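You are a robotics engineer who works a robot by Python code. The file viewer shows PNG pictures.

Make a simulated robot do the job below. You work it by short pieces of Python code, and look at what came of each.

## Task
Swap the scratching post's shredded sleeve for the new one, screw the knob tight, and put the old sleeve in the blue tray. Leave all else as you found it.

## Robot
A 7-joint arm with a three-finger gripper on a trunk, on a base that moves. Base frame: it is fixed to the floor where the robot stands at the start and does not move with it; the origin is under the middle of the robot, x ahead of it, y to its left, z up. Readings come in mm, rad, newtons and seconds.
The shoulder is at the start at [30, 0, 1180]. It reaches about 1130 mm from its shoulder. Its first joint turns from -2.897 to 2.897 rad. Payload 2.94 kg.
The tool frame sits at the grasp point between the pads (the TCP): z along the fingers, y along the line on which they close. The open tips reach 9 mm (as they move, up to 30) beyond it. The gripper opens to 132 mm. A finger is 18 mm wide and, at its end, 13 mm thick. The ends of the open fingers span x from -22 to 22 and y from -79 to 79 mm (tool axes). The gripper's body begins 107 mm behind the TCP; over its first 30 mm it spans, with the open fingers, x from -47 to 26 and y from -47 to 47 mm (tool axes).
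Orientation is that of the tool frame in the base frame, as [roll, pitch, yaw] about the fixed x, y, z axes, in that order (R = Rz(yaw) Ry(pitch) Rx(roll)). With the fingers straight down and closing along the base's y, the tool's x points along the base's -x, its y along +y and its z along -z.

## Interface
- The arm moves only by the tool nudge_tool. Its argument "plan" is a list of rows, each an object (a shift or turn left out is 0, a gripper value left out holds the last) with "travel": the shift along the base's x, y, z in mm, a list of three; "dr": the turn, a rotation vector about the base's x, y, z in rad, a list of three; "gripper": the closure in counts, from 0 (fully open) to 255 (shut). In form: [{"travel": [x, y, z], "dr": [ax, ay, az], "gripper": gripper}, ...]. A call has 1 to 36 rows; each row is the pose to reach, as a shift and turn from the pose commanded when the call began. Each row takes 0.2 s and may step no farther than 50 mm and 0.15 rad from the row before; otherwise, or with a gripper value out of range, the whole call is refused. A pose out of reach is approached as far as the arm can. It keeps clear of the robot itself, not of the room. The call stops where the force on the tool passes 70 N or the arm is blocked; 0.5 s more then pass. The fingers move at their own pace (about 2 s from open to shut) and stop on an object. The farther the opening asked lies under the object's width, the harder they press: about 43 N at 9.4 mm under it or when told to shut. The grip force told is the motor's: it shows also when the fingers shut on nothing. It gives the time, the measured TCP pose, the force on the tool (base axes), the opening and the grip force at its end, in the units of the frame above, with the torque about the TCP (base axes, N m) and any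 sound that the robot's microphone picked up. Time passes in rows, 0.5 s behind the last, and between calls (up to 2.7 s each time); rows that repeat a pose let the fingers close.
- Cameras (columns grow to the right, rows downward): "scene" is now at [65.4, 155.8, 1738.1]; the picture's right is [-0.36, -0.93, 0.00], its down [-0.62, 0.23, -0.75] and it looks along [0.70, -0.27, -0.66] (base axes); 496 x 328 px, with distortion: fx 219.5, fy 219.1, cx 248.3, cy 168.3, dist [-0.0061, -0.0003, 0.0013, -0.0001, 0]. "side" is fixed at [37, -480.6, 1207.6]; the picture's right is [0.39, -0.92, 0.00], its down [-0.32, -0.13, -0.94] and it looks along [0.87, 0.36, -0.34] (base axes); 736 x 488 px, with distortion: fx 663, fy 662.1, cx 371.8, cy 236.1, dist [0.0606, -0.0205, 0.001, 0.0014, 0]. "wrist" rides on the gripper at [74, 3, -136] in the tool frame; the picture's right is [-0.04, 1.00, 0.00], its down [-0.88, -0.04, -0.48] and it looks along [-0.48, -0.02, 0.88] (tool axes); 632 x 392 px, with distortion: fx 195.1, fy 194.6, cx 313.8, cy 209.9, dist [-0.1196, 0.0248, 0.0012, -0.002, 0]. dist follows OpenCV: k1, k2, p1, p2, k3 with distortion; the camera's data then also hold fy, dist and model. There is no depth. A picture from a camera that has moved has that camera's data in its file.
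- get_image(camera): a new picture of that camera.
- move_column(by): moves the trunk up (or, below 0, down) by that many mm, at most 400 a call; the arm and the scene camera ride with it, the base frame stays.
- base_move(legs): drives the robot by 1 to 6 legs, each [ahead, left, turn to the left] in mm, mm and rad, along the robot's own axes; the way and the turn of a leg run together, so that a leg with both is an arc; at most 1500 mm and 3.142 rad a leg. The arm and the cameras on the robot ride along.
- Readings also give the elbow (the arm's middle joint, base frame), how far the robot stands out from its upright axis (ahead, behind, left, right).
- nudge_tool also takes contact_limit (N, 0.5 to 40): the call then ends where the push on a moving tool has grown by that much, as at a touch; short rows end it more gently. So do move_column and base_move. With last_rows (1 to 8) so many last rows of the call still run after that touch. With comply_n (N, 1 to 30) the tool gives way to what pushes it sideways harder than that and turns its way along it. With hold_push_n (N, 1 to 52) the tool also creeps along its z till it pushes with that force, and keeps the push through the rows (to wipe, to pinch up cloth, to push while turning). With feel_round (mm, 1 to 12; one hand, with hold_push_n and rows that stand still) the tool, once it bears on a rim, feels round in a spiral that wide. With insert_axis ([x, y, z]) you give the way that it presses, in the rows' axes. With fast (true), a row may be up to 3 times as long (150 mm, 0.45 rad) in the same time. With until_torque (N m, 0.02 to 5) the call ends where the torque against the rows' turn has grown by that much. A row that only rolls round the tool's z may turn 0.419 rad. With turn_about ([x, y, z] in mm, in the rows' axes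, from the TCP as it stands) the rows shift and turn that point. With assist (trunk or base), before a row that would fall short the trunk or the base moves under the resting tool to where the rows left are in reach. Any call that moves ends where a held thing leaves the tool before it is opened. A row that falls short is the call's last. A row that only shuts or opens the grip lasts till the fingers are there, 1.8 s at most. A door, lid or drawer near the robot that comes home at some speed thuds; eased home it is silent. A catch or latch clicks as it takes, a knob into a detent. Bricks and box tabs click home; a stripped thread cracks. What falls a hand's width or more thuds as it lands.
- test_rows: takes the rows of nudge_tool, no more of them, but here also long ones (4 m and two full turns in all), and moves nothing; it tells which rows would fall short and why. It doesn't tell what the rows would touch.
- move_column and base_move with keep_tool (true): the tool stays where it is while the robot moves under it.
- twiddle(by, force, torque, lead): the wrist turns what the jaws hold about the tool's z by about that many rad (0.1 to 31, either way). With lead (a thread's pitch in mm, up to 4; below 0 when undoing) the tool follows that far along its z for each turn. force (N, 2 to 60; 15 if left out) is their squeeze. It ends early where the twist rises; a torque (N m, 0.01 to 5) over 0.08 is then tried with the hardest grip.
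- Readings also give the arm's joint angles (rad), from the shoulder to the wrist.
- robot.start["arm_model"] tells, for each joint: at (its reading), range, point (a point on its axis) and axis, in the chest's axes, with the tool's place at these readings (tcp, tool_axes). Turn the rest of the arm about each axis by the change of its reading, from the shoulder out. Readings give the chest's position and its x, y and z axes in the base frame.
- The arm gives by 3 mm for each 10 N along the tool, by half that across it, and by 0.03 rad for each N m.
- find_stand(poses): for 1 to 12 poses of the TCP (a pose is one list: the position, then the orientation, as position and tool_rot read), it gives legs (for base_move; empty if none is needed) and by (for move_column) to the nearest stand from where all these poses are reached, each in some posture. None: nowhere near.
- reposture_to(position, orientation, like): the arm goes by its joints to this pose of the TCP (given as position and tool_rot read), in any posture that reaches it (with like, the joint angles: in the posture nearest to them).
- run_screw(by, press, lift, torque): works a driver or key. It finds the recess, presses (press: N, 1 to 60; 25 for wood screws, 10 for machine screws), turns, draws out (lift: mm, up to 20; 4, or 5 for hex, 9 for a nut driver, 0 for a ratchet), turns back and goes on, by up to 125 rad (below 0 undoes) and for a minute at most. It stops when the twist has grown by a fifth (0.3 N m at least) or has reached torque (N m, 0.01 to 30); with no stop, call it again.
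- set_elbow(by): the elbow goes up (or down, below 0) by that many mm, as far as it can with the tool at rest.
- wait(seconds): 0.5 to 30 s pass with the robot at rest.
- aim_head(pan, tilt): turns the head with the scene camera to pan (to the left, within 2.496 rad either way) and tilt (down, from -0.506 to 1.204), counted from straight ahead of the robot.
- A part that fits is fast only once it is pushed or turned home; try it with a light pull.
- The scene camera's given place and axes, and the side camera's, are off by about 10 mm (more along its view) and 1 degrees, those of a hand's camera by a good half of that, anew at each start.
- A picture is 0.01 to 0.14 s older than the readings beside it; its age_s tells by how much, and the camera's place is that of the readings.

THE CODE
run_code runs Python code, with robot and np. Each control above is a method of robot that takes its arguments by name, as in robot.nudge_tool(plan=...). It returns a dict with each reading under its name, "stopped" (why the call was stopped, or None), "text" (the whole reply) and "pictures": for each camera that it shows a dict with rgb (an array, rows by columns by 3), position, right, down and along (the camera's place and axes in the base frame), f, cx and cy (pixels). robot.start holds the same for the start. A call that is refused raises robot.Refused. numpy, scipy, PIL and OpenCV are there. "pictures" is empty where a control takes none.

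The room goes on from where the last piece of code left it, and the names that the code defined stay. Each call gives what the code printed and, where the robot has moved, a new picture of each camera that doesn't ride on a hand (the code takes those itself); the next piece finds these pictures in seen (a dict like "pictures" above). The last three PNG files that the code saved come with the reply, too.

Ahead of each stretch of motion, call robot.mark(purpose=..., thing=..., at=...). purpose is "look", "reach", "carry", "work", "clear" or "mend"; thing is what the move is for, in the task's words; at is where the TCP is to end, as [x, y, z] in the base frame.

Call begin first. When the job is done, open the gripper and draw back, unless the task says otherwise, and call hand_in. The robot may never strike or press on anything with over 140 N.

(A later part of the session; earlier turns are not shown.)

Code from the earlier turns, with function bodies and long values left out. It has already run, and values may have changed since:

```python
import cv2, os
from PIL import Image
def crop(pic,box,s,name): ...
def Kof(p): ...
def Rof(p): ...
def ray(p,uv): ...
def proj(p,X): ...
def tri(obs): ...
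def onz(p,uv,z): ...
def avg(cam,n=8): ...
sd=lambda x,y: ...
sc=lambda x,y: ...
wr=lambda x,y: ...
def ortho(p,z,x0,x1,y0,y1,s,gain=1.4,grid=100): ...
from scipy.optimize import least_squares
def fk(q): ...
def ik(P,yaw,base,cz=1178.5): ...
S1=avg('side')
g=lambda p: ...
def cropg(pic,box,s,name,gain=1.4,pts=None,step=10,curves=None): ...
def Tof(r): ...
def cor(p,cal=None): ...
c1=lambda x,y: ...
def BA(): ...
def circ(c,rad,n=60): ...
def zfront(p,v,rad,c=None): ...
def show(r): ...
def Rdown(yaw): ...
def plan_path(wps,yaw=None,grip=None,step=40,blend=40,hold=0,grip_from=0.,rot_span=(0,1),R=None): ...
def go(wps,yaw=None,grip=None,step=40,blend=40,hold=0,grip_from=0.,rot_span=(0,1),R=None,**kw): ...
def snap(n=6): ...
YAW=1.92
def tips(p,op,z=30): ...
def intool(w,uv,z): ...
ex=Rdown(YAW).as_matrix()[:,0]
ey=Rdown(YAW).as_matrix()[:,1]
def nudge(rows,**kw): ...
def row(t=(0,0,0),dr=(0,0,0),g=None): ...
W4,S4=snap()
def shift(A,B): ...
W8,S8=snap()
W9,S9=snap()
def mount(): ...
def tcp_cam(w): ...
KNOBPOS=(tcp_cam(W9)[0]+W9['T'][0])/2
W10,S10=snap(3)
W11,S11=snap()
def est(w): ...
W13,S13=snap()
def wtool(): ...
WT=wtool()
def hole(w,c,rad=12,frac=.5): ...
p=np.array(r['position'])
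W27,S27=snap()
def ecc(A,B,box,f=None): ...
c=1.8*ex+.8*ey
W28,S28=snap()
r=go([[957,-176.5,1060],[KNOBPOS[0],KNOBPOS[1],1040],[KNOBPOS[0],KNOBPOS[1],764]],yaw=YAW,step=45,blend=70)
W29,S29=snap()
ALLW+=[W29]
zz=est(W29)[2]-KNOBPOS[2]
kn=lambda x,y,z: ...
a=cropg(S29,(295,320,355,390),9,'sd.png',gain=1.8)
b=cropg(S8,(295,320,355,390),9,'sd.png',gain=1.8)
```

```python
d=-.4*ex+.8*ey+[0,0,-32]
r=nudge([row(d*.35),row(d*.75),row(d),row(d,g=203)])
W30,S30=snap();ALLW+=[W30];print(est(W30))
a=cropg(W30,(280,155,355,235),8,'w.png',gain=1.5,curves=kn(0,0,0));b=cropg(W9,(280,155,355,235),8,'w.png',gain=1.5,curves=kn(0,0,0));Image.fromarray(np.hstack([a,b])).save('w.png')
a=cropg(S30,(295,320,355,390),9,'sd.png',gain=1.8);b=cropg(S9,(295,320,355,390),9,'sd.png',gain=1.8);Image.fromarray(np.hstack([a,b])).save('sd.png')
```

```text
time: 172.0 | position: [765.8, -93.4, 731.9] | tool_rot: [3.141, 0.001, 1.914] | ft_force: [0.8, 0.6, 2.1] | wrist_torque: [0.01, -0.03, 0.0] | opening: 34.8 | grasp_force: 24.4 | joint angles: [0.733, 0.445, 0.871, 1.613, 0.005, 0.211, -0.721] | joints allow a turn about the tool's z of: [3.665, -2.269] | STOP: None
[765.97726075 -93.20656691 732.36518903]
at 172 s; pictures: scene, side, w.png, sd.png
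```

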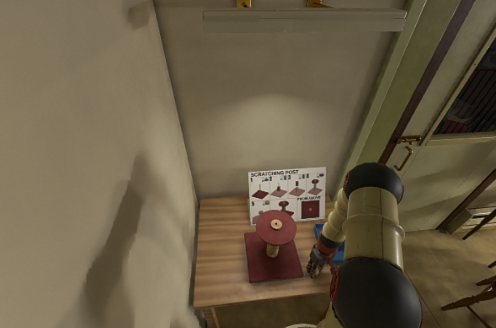

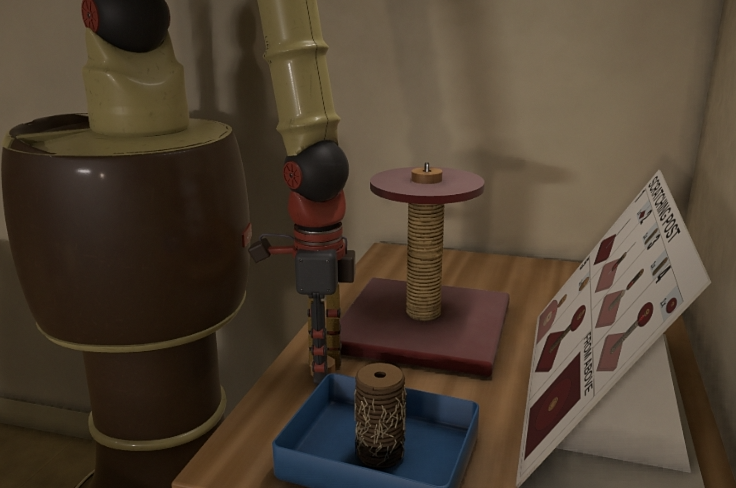

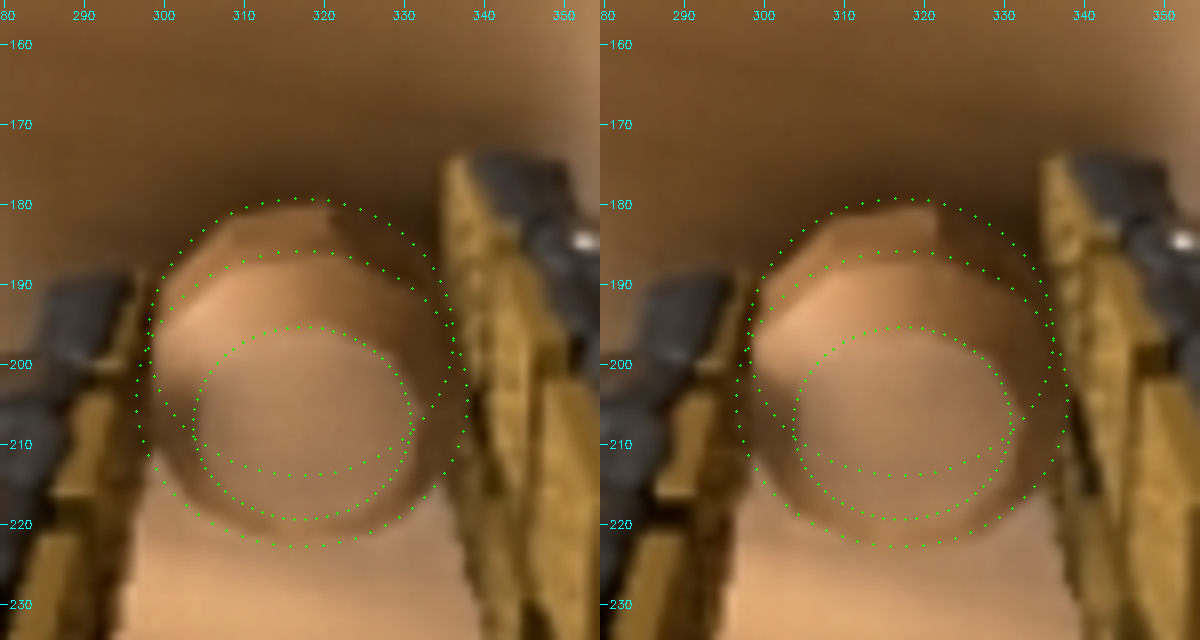

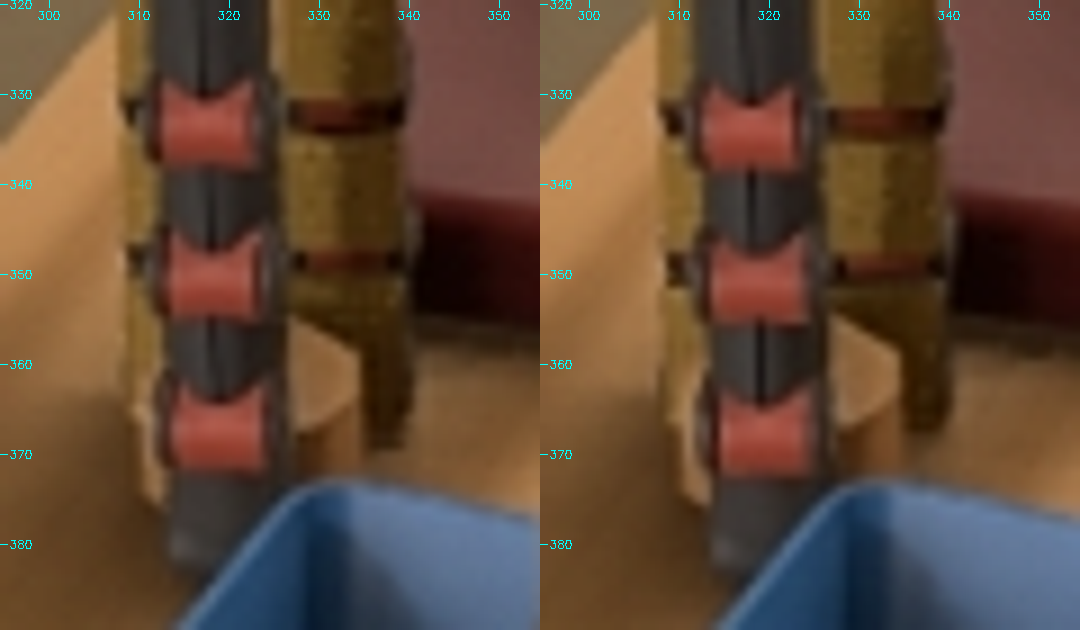

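```python
robot.mark(purpose='carry',thing='knob',at=[956.7,-177,1001])
p=np.array(r['position'])
r=go([[p[0],p[1],1050],[956.7,-177,1050],[956.7,-177,1014]],yaw=YAW,step=42,blend=80)
W31,S31=snap();ALLW+=[W31];print(est(W31));shift(S11,S31)
zz=est(W31)[2]
a=cropg(W31,(225,85,410,260),5.5,'w.png',gain=1.5,curves=kn(0,0,0)+[proj(WT,circ([0,0,zz-961],23)),proj(WT,circ([0,0,zz-946.5],85,120))])
a=cropg(S31,(400,125,455,190),14,'sd.png',gain=1.8)
def fitplat(w):
    z=est(w)[2]-946.5;f=((w['rgb'][...,0].astype('f4')-w['rgb'][...,1])/(w['rgb'].astype('f4').sum(2)+10)).astype('f4');E=[]
    for a in np.linspace(0,2*np.pi,180,endpoint=False):
        rs=np.arange(79,91,.1);uv=proj(WT,np.c_[rs*np.cos(a),rs*np.sin(a),0*rs+z]).astype('f4')
        v=cv2.remap(f,uv[None,:,0],uv[None,:,1],cv2.INTER_LINEAR)[0]
        if v[:15].mean()-v[-15:].mean()>.1 and v[:15].mean()>.24:
            m=(v[:15].mean()+v[-15:].mean())/2;i=np.argmax(v<m);E.append([rs[i]*np.cos(a),rs[i]*np.sin(a)])
    E=np.array(E);s=least_squares(lambda x:np.hypot(*(E-x[:2]).T)-x[2],[0,0,85],loss='soft_l1',f_scale=.3);return s.x.round(2),len(E)
for n in(4,5,6,7,11,12,28,31):print(n,fitplat(globals()['W%d'%n]))
```

```text
time: 175.4 | position: [956.9, -177.3, 1016.1] | tool_rot: [-3.138, 0.003, 1.924] | ft_force: [0.1, 0.1, 0.0] | wrist_torque: [-0.02, -0.03, -0.01] | opening: 34.8 | grasp_force: 25.2 | joint angles: [0.309, 0.077, 0.576, 1.723, -0.002, 0.757, -0.3] | joints allow a turn about the tool's z of: [3.316, -2.618] | STOP: None
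[ 957.04012052 -176.25050717 1015.99641376]
{'bNL': array([-0.35,  0.17]), 'bNR': array([-0.18, -0.24]), 'bFR': array([-0.17,  1.55]), 'plat': array([ 0.49, -0.14])}
4 (array([ 0.09,  0.51, 84.92]), 90)
5 (array([ 0.19,  0.36, 84.86]), 88)
6 (array([ 0.51,  0.57, 85.42]), 94)
7 (array([-0.07,  0.28, 85.16]), 85)
11 (array([-0.67, -0.4 , 84.69]), 93)
12 (array([ 0.36,  0.26, 84.71]), 81)
28 (array([-0.82,  0.36, 84.65]), 78)
31 (array([-1.22,  0.27, 84.95]), 93)
at 175 s; pictures: scene, side, w.png, sd.png
```

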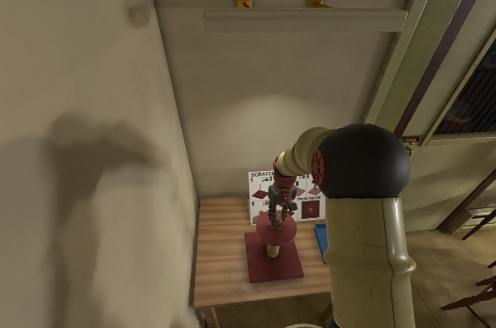

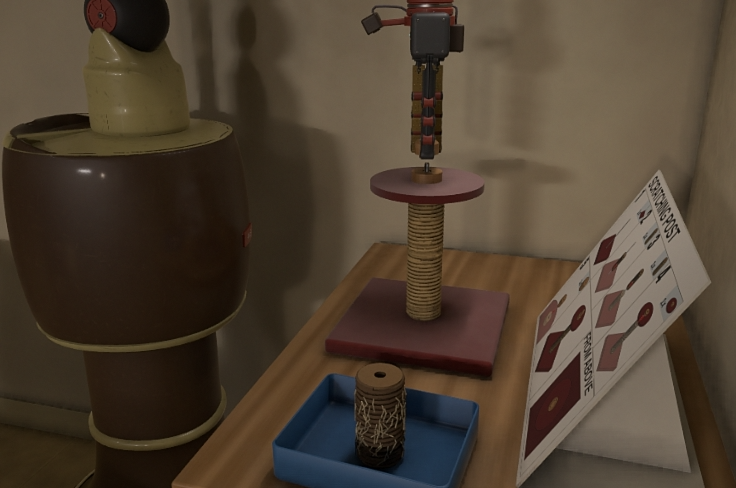

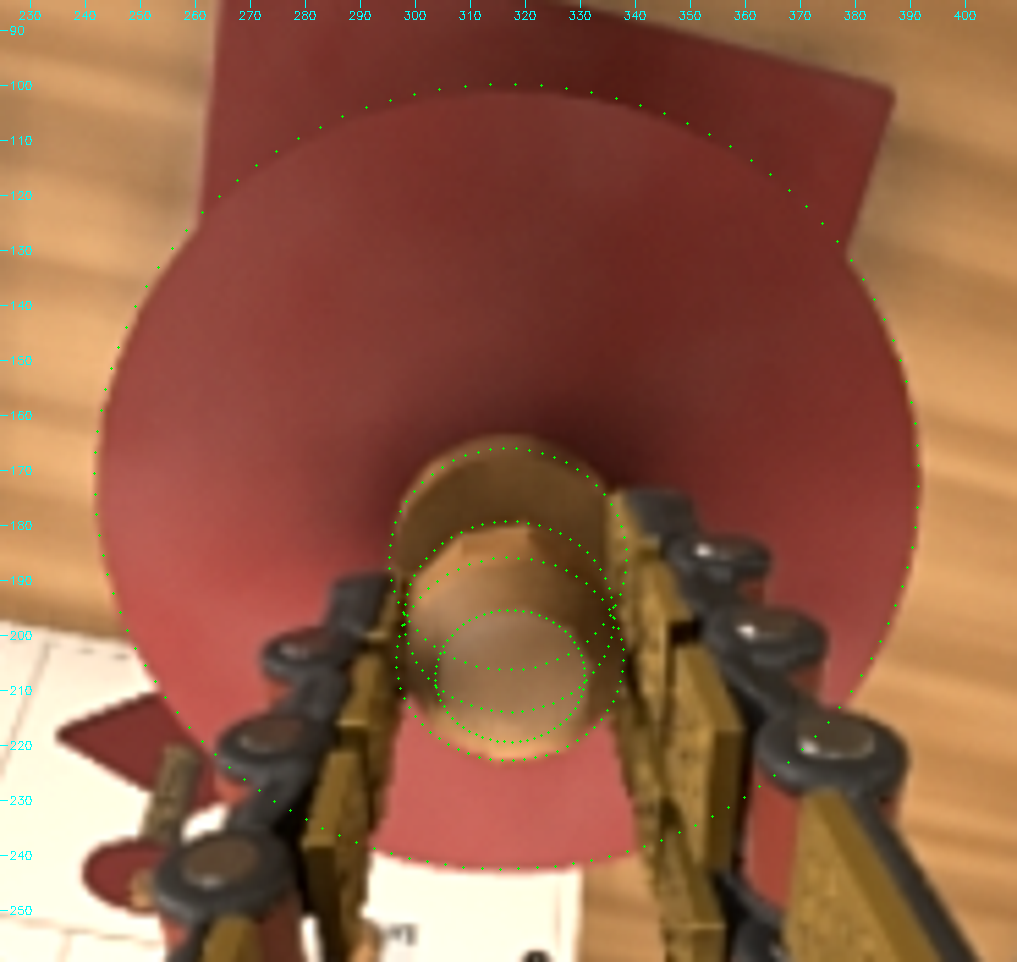

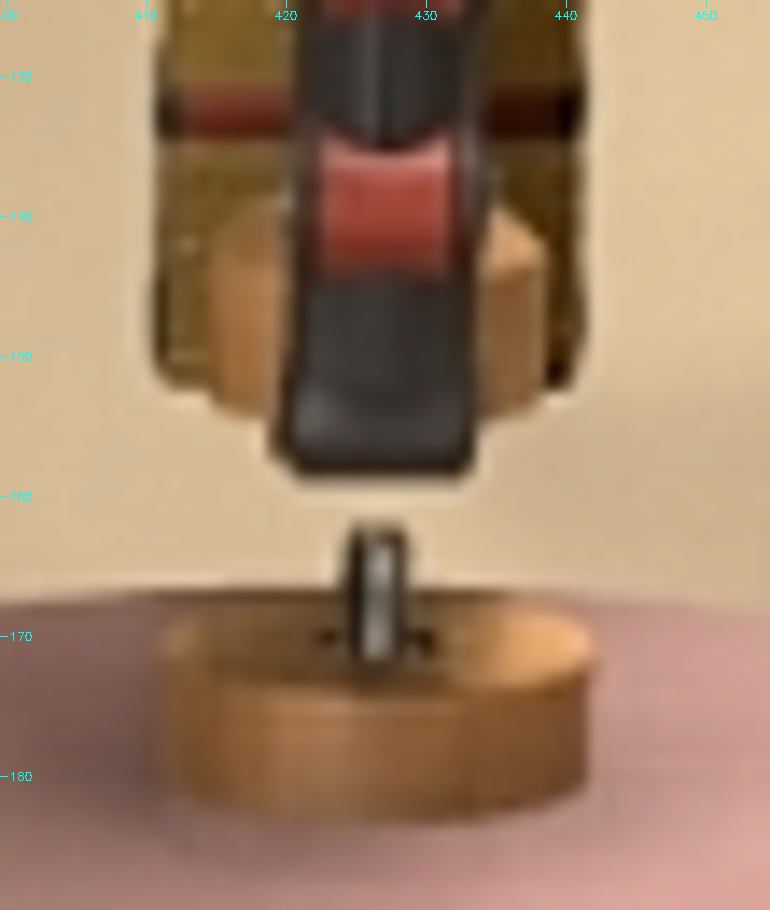

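```python
c=-.7*ex-.5*ey
r=nudge([row(c+[0,0,-z]) for z in [2,4.5,6.5,8,9.5,11,12.5,14,15,16,17,18,19,20,21]],contact_limit=4)
W32,S32=snap();ALLW+=[W32];print(est(W32),fitplat(W32));shift(S11,S32)
a=cropg(S32,(405,130,450,190),11,'sd.png',gain=1.8);b=cropg(S4,(405,130,450,190),11,'sd.png',gain=1.8);Image.fromarray(np.hstack([a,b])).save('sd.png')
```

```text
time: 177.9 | position: [956.2, -176.5, 998.0] | tool_rot: [-3.14, 0.001, 1.924] | ft_force: [-0.3, -0.2, -0.5] | wrist_torque: [-0.01, 0.0, 0.04] | opening: 34.8 | grasp_force: 25.1 | joint angles: [0.311, 0.096, 0.592, 1.717, -0.002, 0.73, -0.302] | joints allow a turn about the tool's z of: [3.316, -2.618] | stopped in row 10: the force on the tool changed by as much as was asked; the commanded pose now lies on the row's line, as far along as the tool got | STOP: stopped in row 10: the force on the tool changed by as much as was asked; the commanded pose now lies on the row's line, as far along as the tool got
[ 956.96370058 -176.56415834  998.8809769 ] (array([-0.06,  1.47, 84.45]), 90)
{'bNL': array([-0.73,  0.11]), 'bNR': array([-0.2 , -0.28]), 'bFR': array([-0.04,  0.46]), 'plat': array([ 0.62, -0.09])}
at 178 s; pictures: scene, side, sd.png
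```

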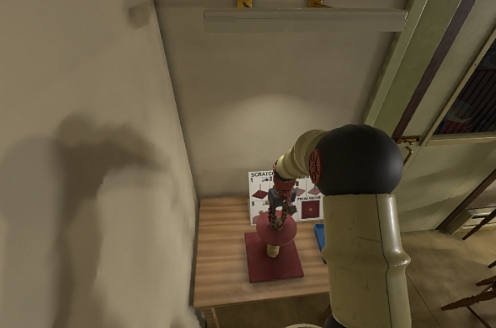

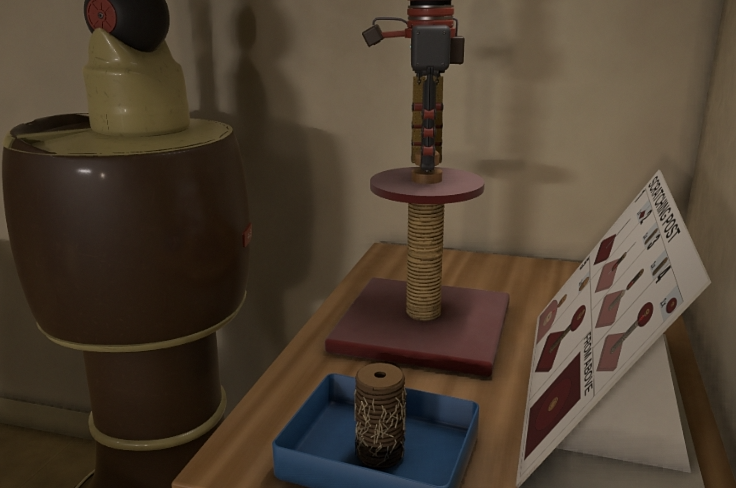

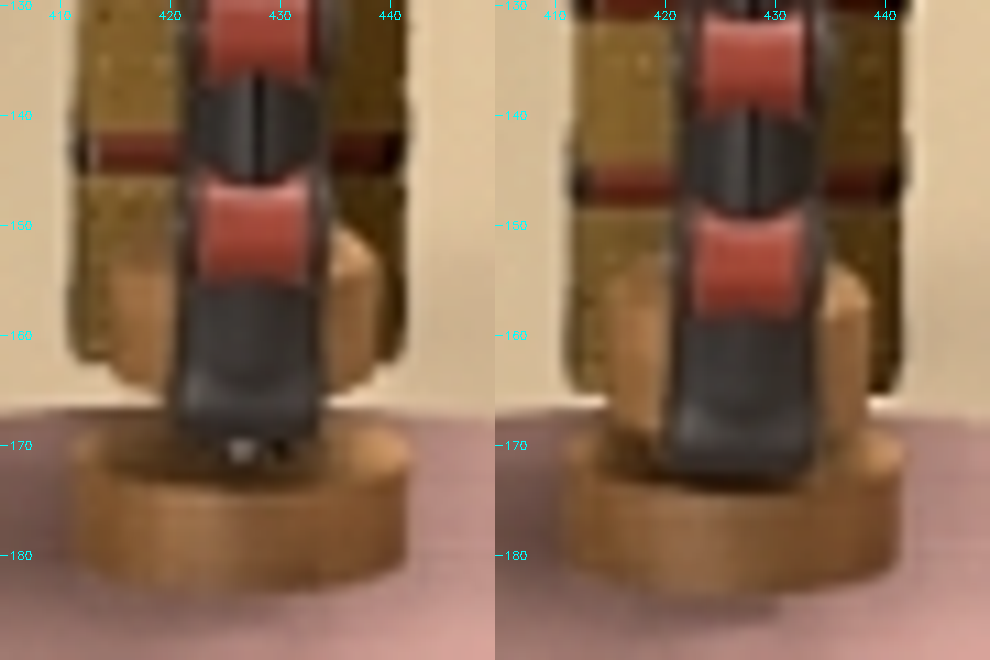

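```python
robot.mark(purpose='work',thing='knob',at=[956.7,-177,995])
r=nudge([row(.4*ey,dr=(0,0,-a)) for a in [.15,.45,.8,1.15,1.5,1.85,2.2,2.4]],hold_push_n=4,until_torque=.3)
W33,S33=snap();print(est(W33),fitplat(W33));shift(S11,S33)
a=cropg(S33,(395,130,460,190),11,'sd.png',gain=1.8)
```

```text
time: 180.2 | position: [956.6, -176.3, 997.5] | tool_rot: [-3.14, 0.005, -0.478] | ft_force: [-0.8, 1.1, 3.1] | wrist_torque: [-0.01, 0.0, 0.01] | opening: 34.8 | grasp_force: 24.4 | joint angles: [0.309, 0.103, 0.592, 1.71, -0.002, 0.738, 2.101] | joints allow a turn about the tool's z of: [0.873, -5.061] | STOP: None
[ 956.37860906 -176.53751166  998.43621776] (array([ 0.67, -0.01, 85.39]), 79)
{'bNL': array([-0.7 ,  0.17]), 'bNR': array([-0.2 , -0.29]), 'bFR': array([-0.02,  0.57]), 'plat': array([ 0.48, -0.12])}
at 180 s; pictures: scene, side, sd.png
```

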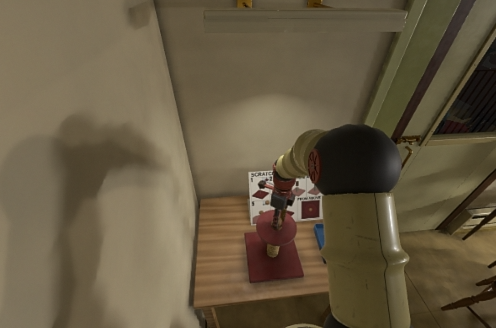

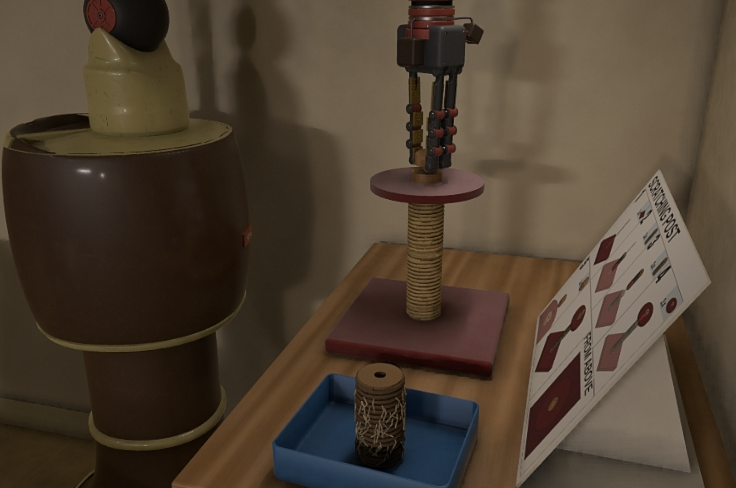

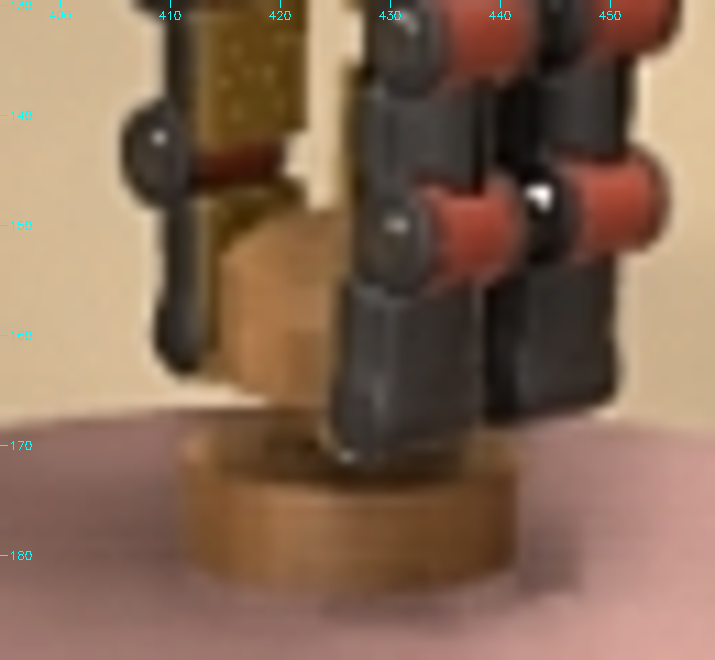

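```python
r=show(robot.twiddle(by=31,force=20,torque=0.5,lead=1.2))
W34,S34=snap();print(est(W34),fitplat(W34));shift(S11,S34)
a=cropg(S34,(395,130,460,190),9,'sd.png',gain=1.8);b=cropg(S1,(395,130,460,190),9,'sd.png',gain=1.8);Image.fromarray(np.hstack([a,b])).save('sd.png')
_=cropg(W34,(255,150,385,260),8,'w.png',gain=1.5)
```

```text
time: 245.9 | position: [956.4, -175.7, 994.4] | tool_rot: [3.136, -0.005, 2.228] | ft_force: [-0.5, -0.4, 0.3] | mean force: [-0.33, 0.22, -0.61] | wrist_torque: [-0.01, -0.03, 0.01] | opening: 51.0 | grasp_force: 0.0 | joint angles: [0.312, 0.113, 0.583, 1.717, 0.005, 0.73, -0.613] | fingers rolled: 23.003 | strokes: 10 | stopped: the twist at the wrist rose to the torque asked for | STOP: the twist at the wrist rose to the torque asked for
[ 956.65575189 -175.97699472  995.29890326] (array([-0.7 ,  0.53, 84.72]), 78)
{'bNL': array([-0.72,  0.18]), 'bNR': array([-0.21, -0.26]), 'bFR': array([-0.  ,  0.84]), 'plat': array([ 0.55, -0.03])}
at 246 s; pictures: scene, side, sd.png, w.png
```

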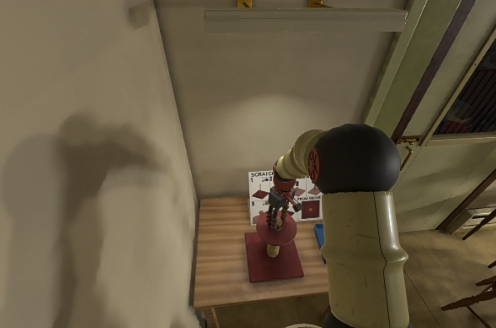

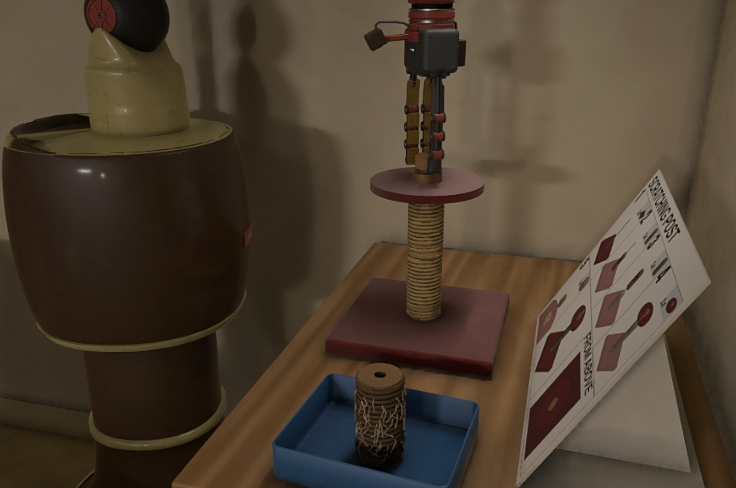

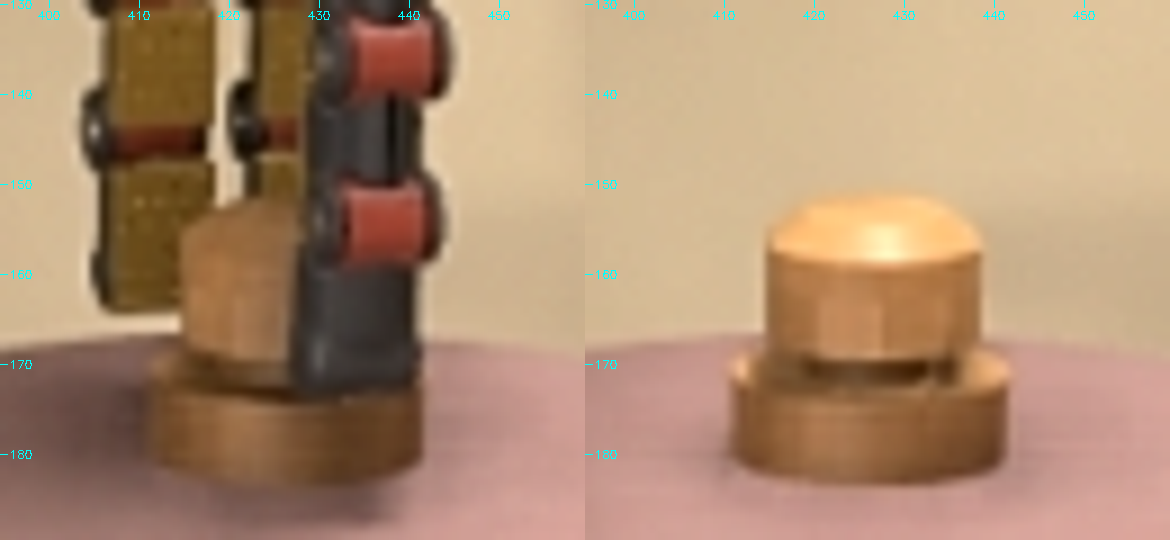

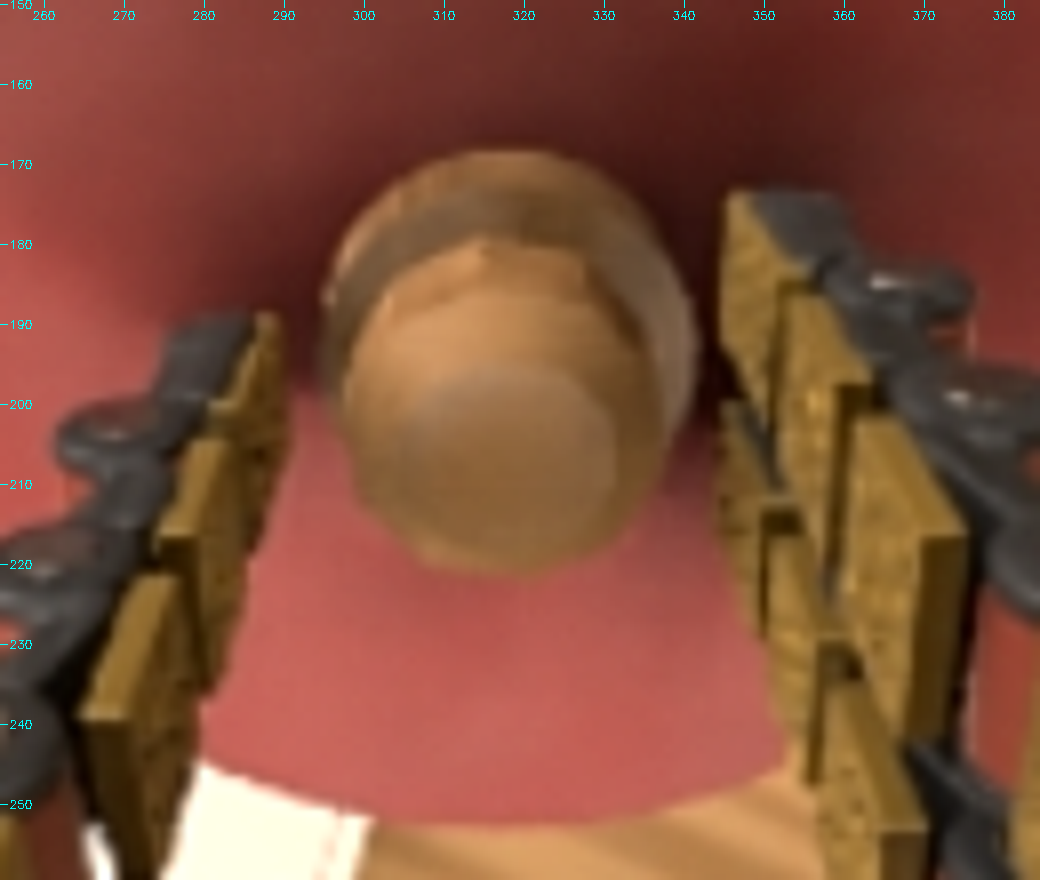

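```python
robot.mark(purpose='work',thing='knob',at=[956.7,-176.5,995])
r=nudge([row(g=210)])
r=nudge([row(dr=(0,0,-.01*i)) for i in range(1,21)],until_torque=.6)
W35,S35=snap();shift(S34,S35)
_=cropg(W35,(255,150,385,260),8,'w.png',gain=1.5)
```

```text
time: 247.6 | position: [956.5, -177.8, 994.9] | tool_rot: [3.137, -0.004, 2.235] | ft_force: [-0.9, -1.4, 0.8] | mean force: [-0.03, -0.51, -0.02] | wrist_torque: [0.03, -0.02, -0.06] | opening: 34.7 | grasp_force: 42.9 | joint angles: [0.312, 0.113, 0.583, 1.717, 0.005, 0.73, -0.62] | joints allow a turn about the tool's z of: [3.491, -2.269] | STOP: None
time: 250.9 | position: [956.0, -176.8, 995.9] | tool_rot: [3.133, -0.002, 2.175] | ft_force: [-0.9, -0.2, 0.4] | wrist_torque: [-0.13, -0.11, -0.07] | opening: 34.3 | grasp_force: 42.6 | joint angles: [0.314, 0.112, 0.583, 1.719, 0.007, 0.728, -0.562] | joints allow a turn about the tool's z of: [3.491, -2.443] | stopped in row 9: the torque grew by the amount asked; the commanded pose is now the measured one | STOP: stopped in row 9: the torque grew by the amount asked; the commanded pose is now the measured one
{'bNL': array([ 0.  , -0.01]), 'bNR': array([0.03, 0.01]), 'bFR': array([-0.03, -0.  ]), 'plat': array([0.09, 0.03])}
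at 251 s; pictures: scene, side, w.png
```

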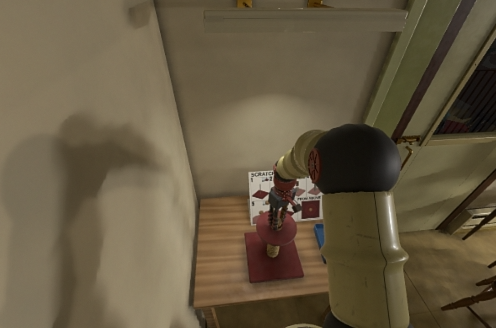

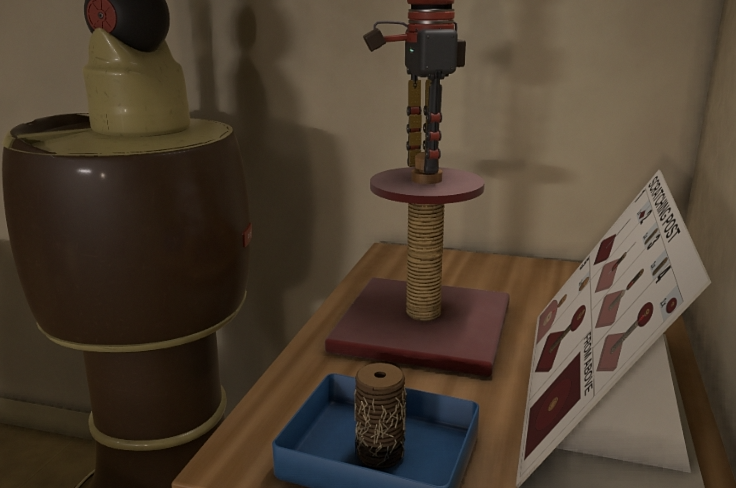

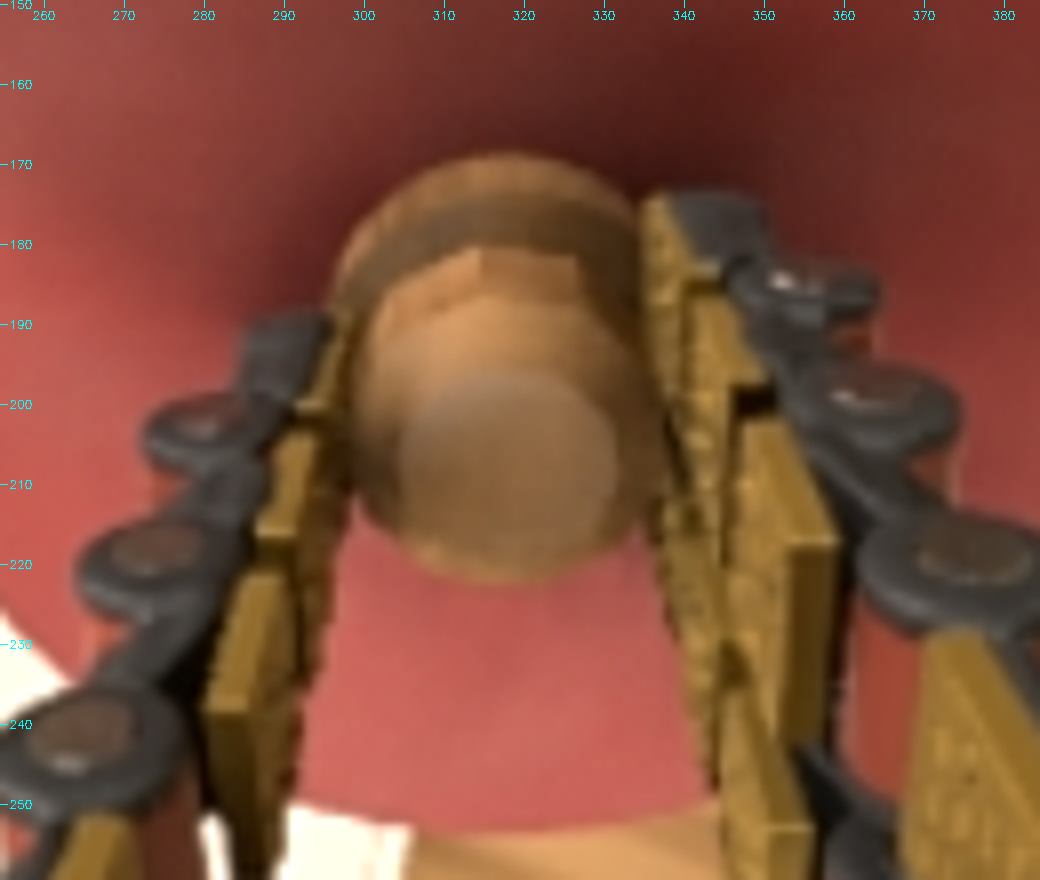

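```python
robot.mark(purpose='clear',thing='knob',at=[950,-80,1140])
r=nudge([row(g=150)])
r=go([[956.5,-177,1100],[950,-80,1140]],grip=0,step=40,blend=60,hold=1)
W36,S36=snap();shift(S1,S36)
a=cropg(S36,(255,130,725,488),2.6,'sd.png',gain=1.7)
a=cropg(S36,(360,140,495,330),4.5,'k.png',gain=1.7);b=cropg(S1,(360,140,495,330),4.5,'k.png',gain=1.7);Image.fromarray(np.hstack([a,b])).save('k.png')
crop(W36,(0,0,632,392),2,'w.png')
```

```text
time: 251.9 | position: [956.3, -176.9, 996.4] | tool_rot: [3.133, -0.004, 2.175] | ft_force: [-0.8, 0.0, 0.5] | mean force: [0.01, -0.1, -0.73] | wrist_torque: [-0.02, -0.02, 0.0] | opening: 54.6 | grasp_force: 0.0 | joint angles: [0.314, 0.113, 0.583, 1.717, 0.007, 0.73, -0.562] | joints allow a turn about the tool's z of: [3.491, -2.443] | STOP: None
time: 254.1 | position: [951.3, -81.2, 1138.5] | tool_rot: [3.135, -0.001, 2.174] | ft_force: [0.3, 0.2, 0.5] | wrist_torque: [-0.02, 0.01, 0.04] | opening: 132.1 | grasp_force: 0.0 | joint angles: [0.316, -0.227, 0.473, 1.918, 0.005, 0.981, -0.562] | joints allow a turn about the tool's z of: [3.491, -2.443] | STOP: None
{'bNL': array([-0.09,  0.17]), 'bNR': array([-0.17, -0.26]), 'bFR': array([-0.03,  0.43]), 'plat': array([0.02, 0.05])}
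at 254 s; pictures: scene, side, sd.png, k.png, w.png
```

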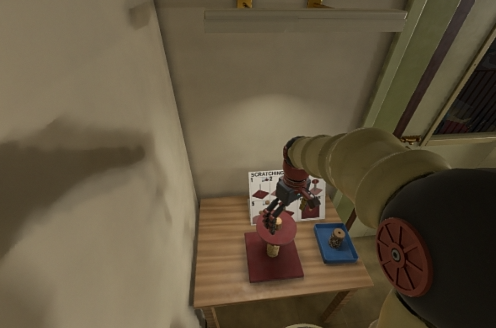

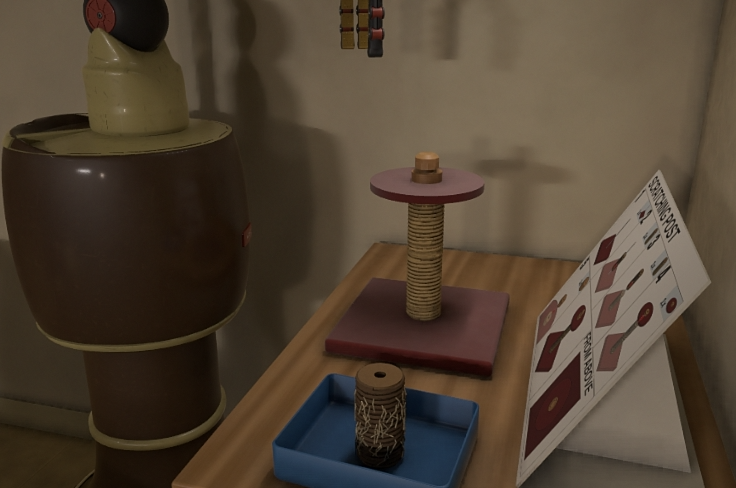

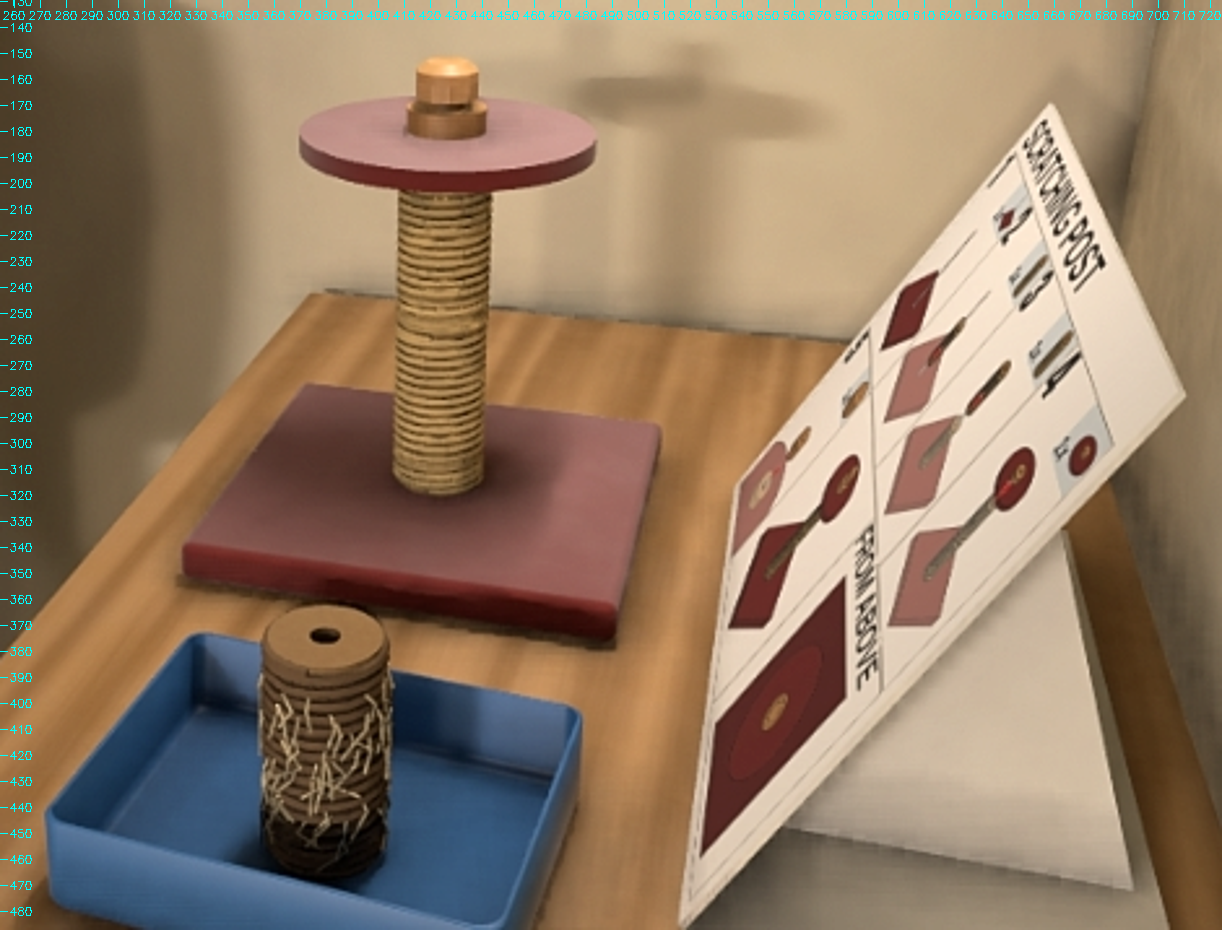

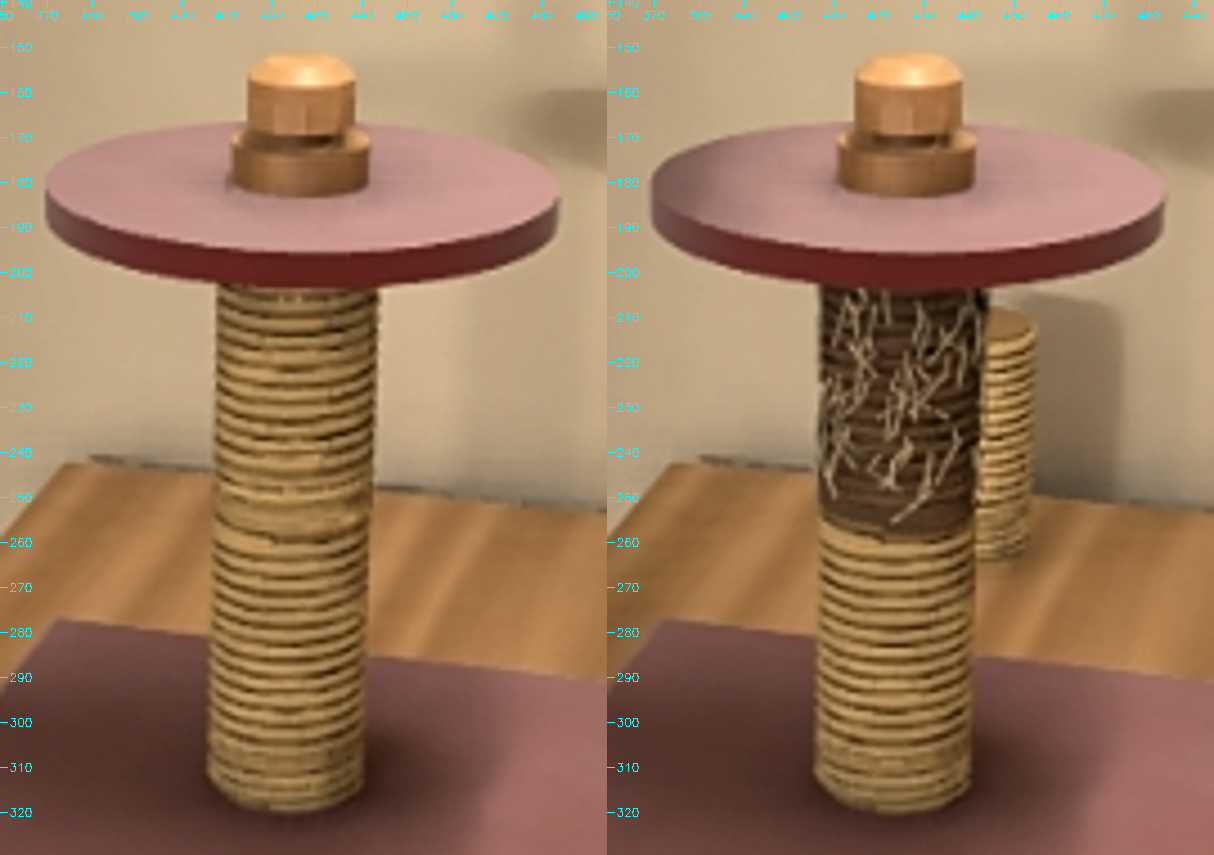

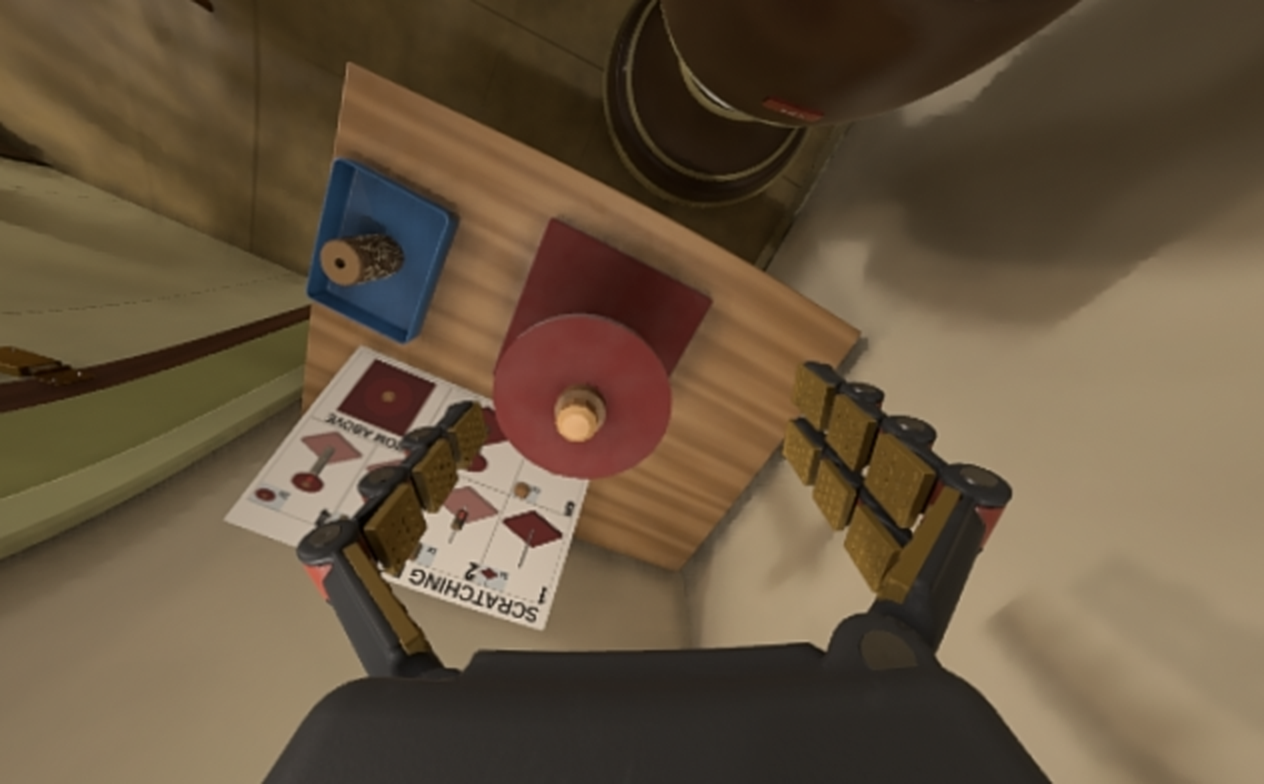

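Request:
hand_in()

```text
Handed in.
```

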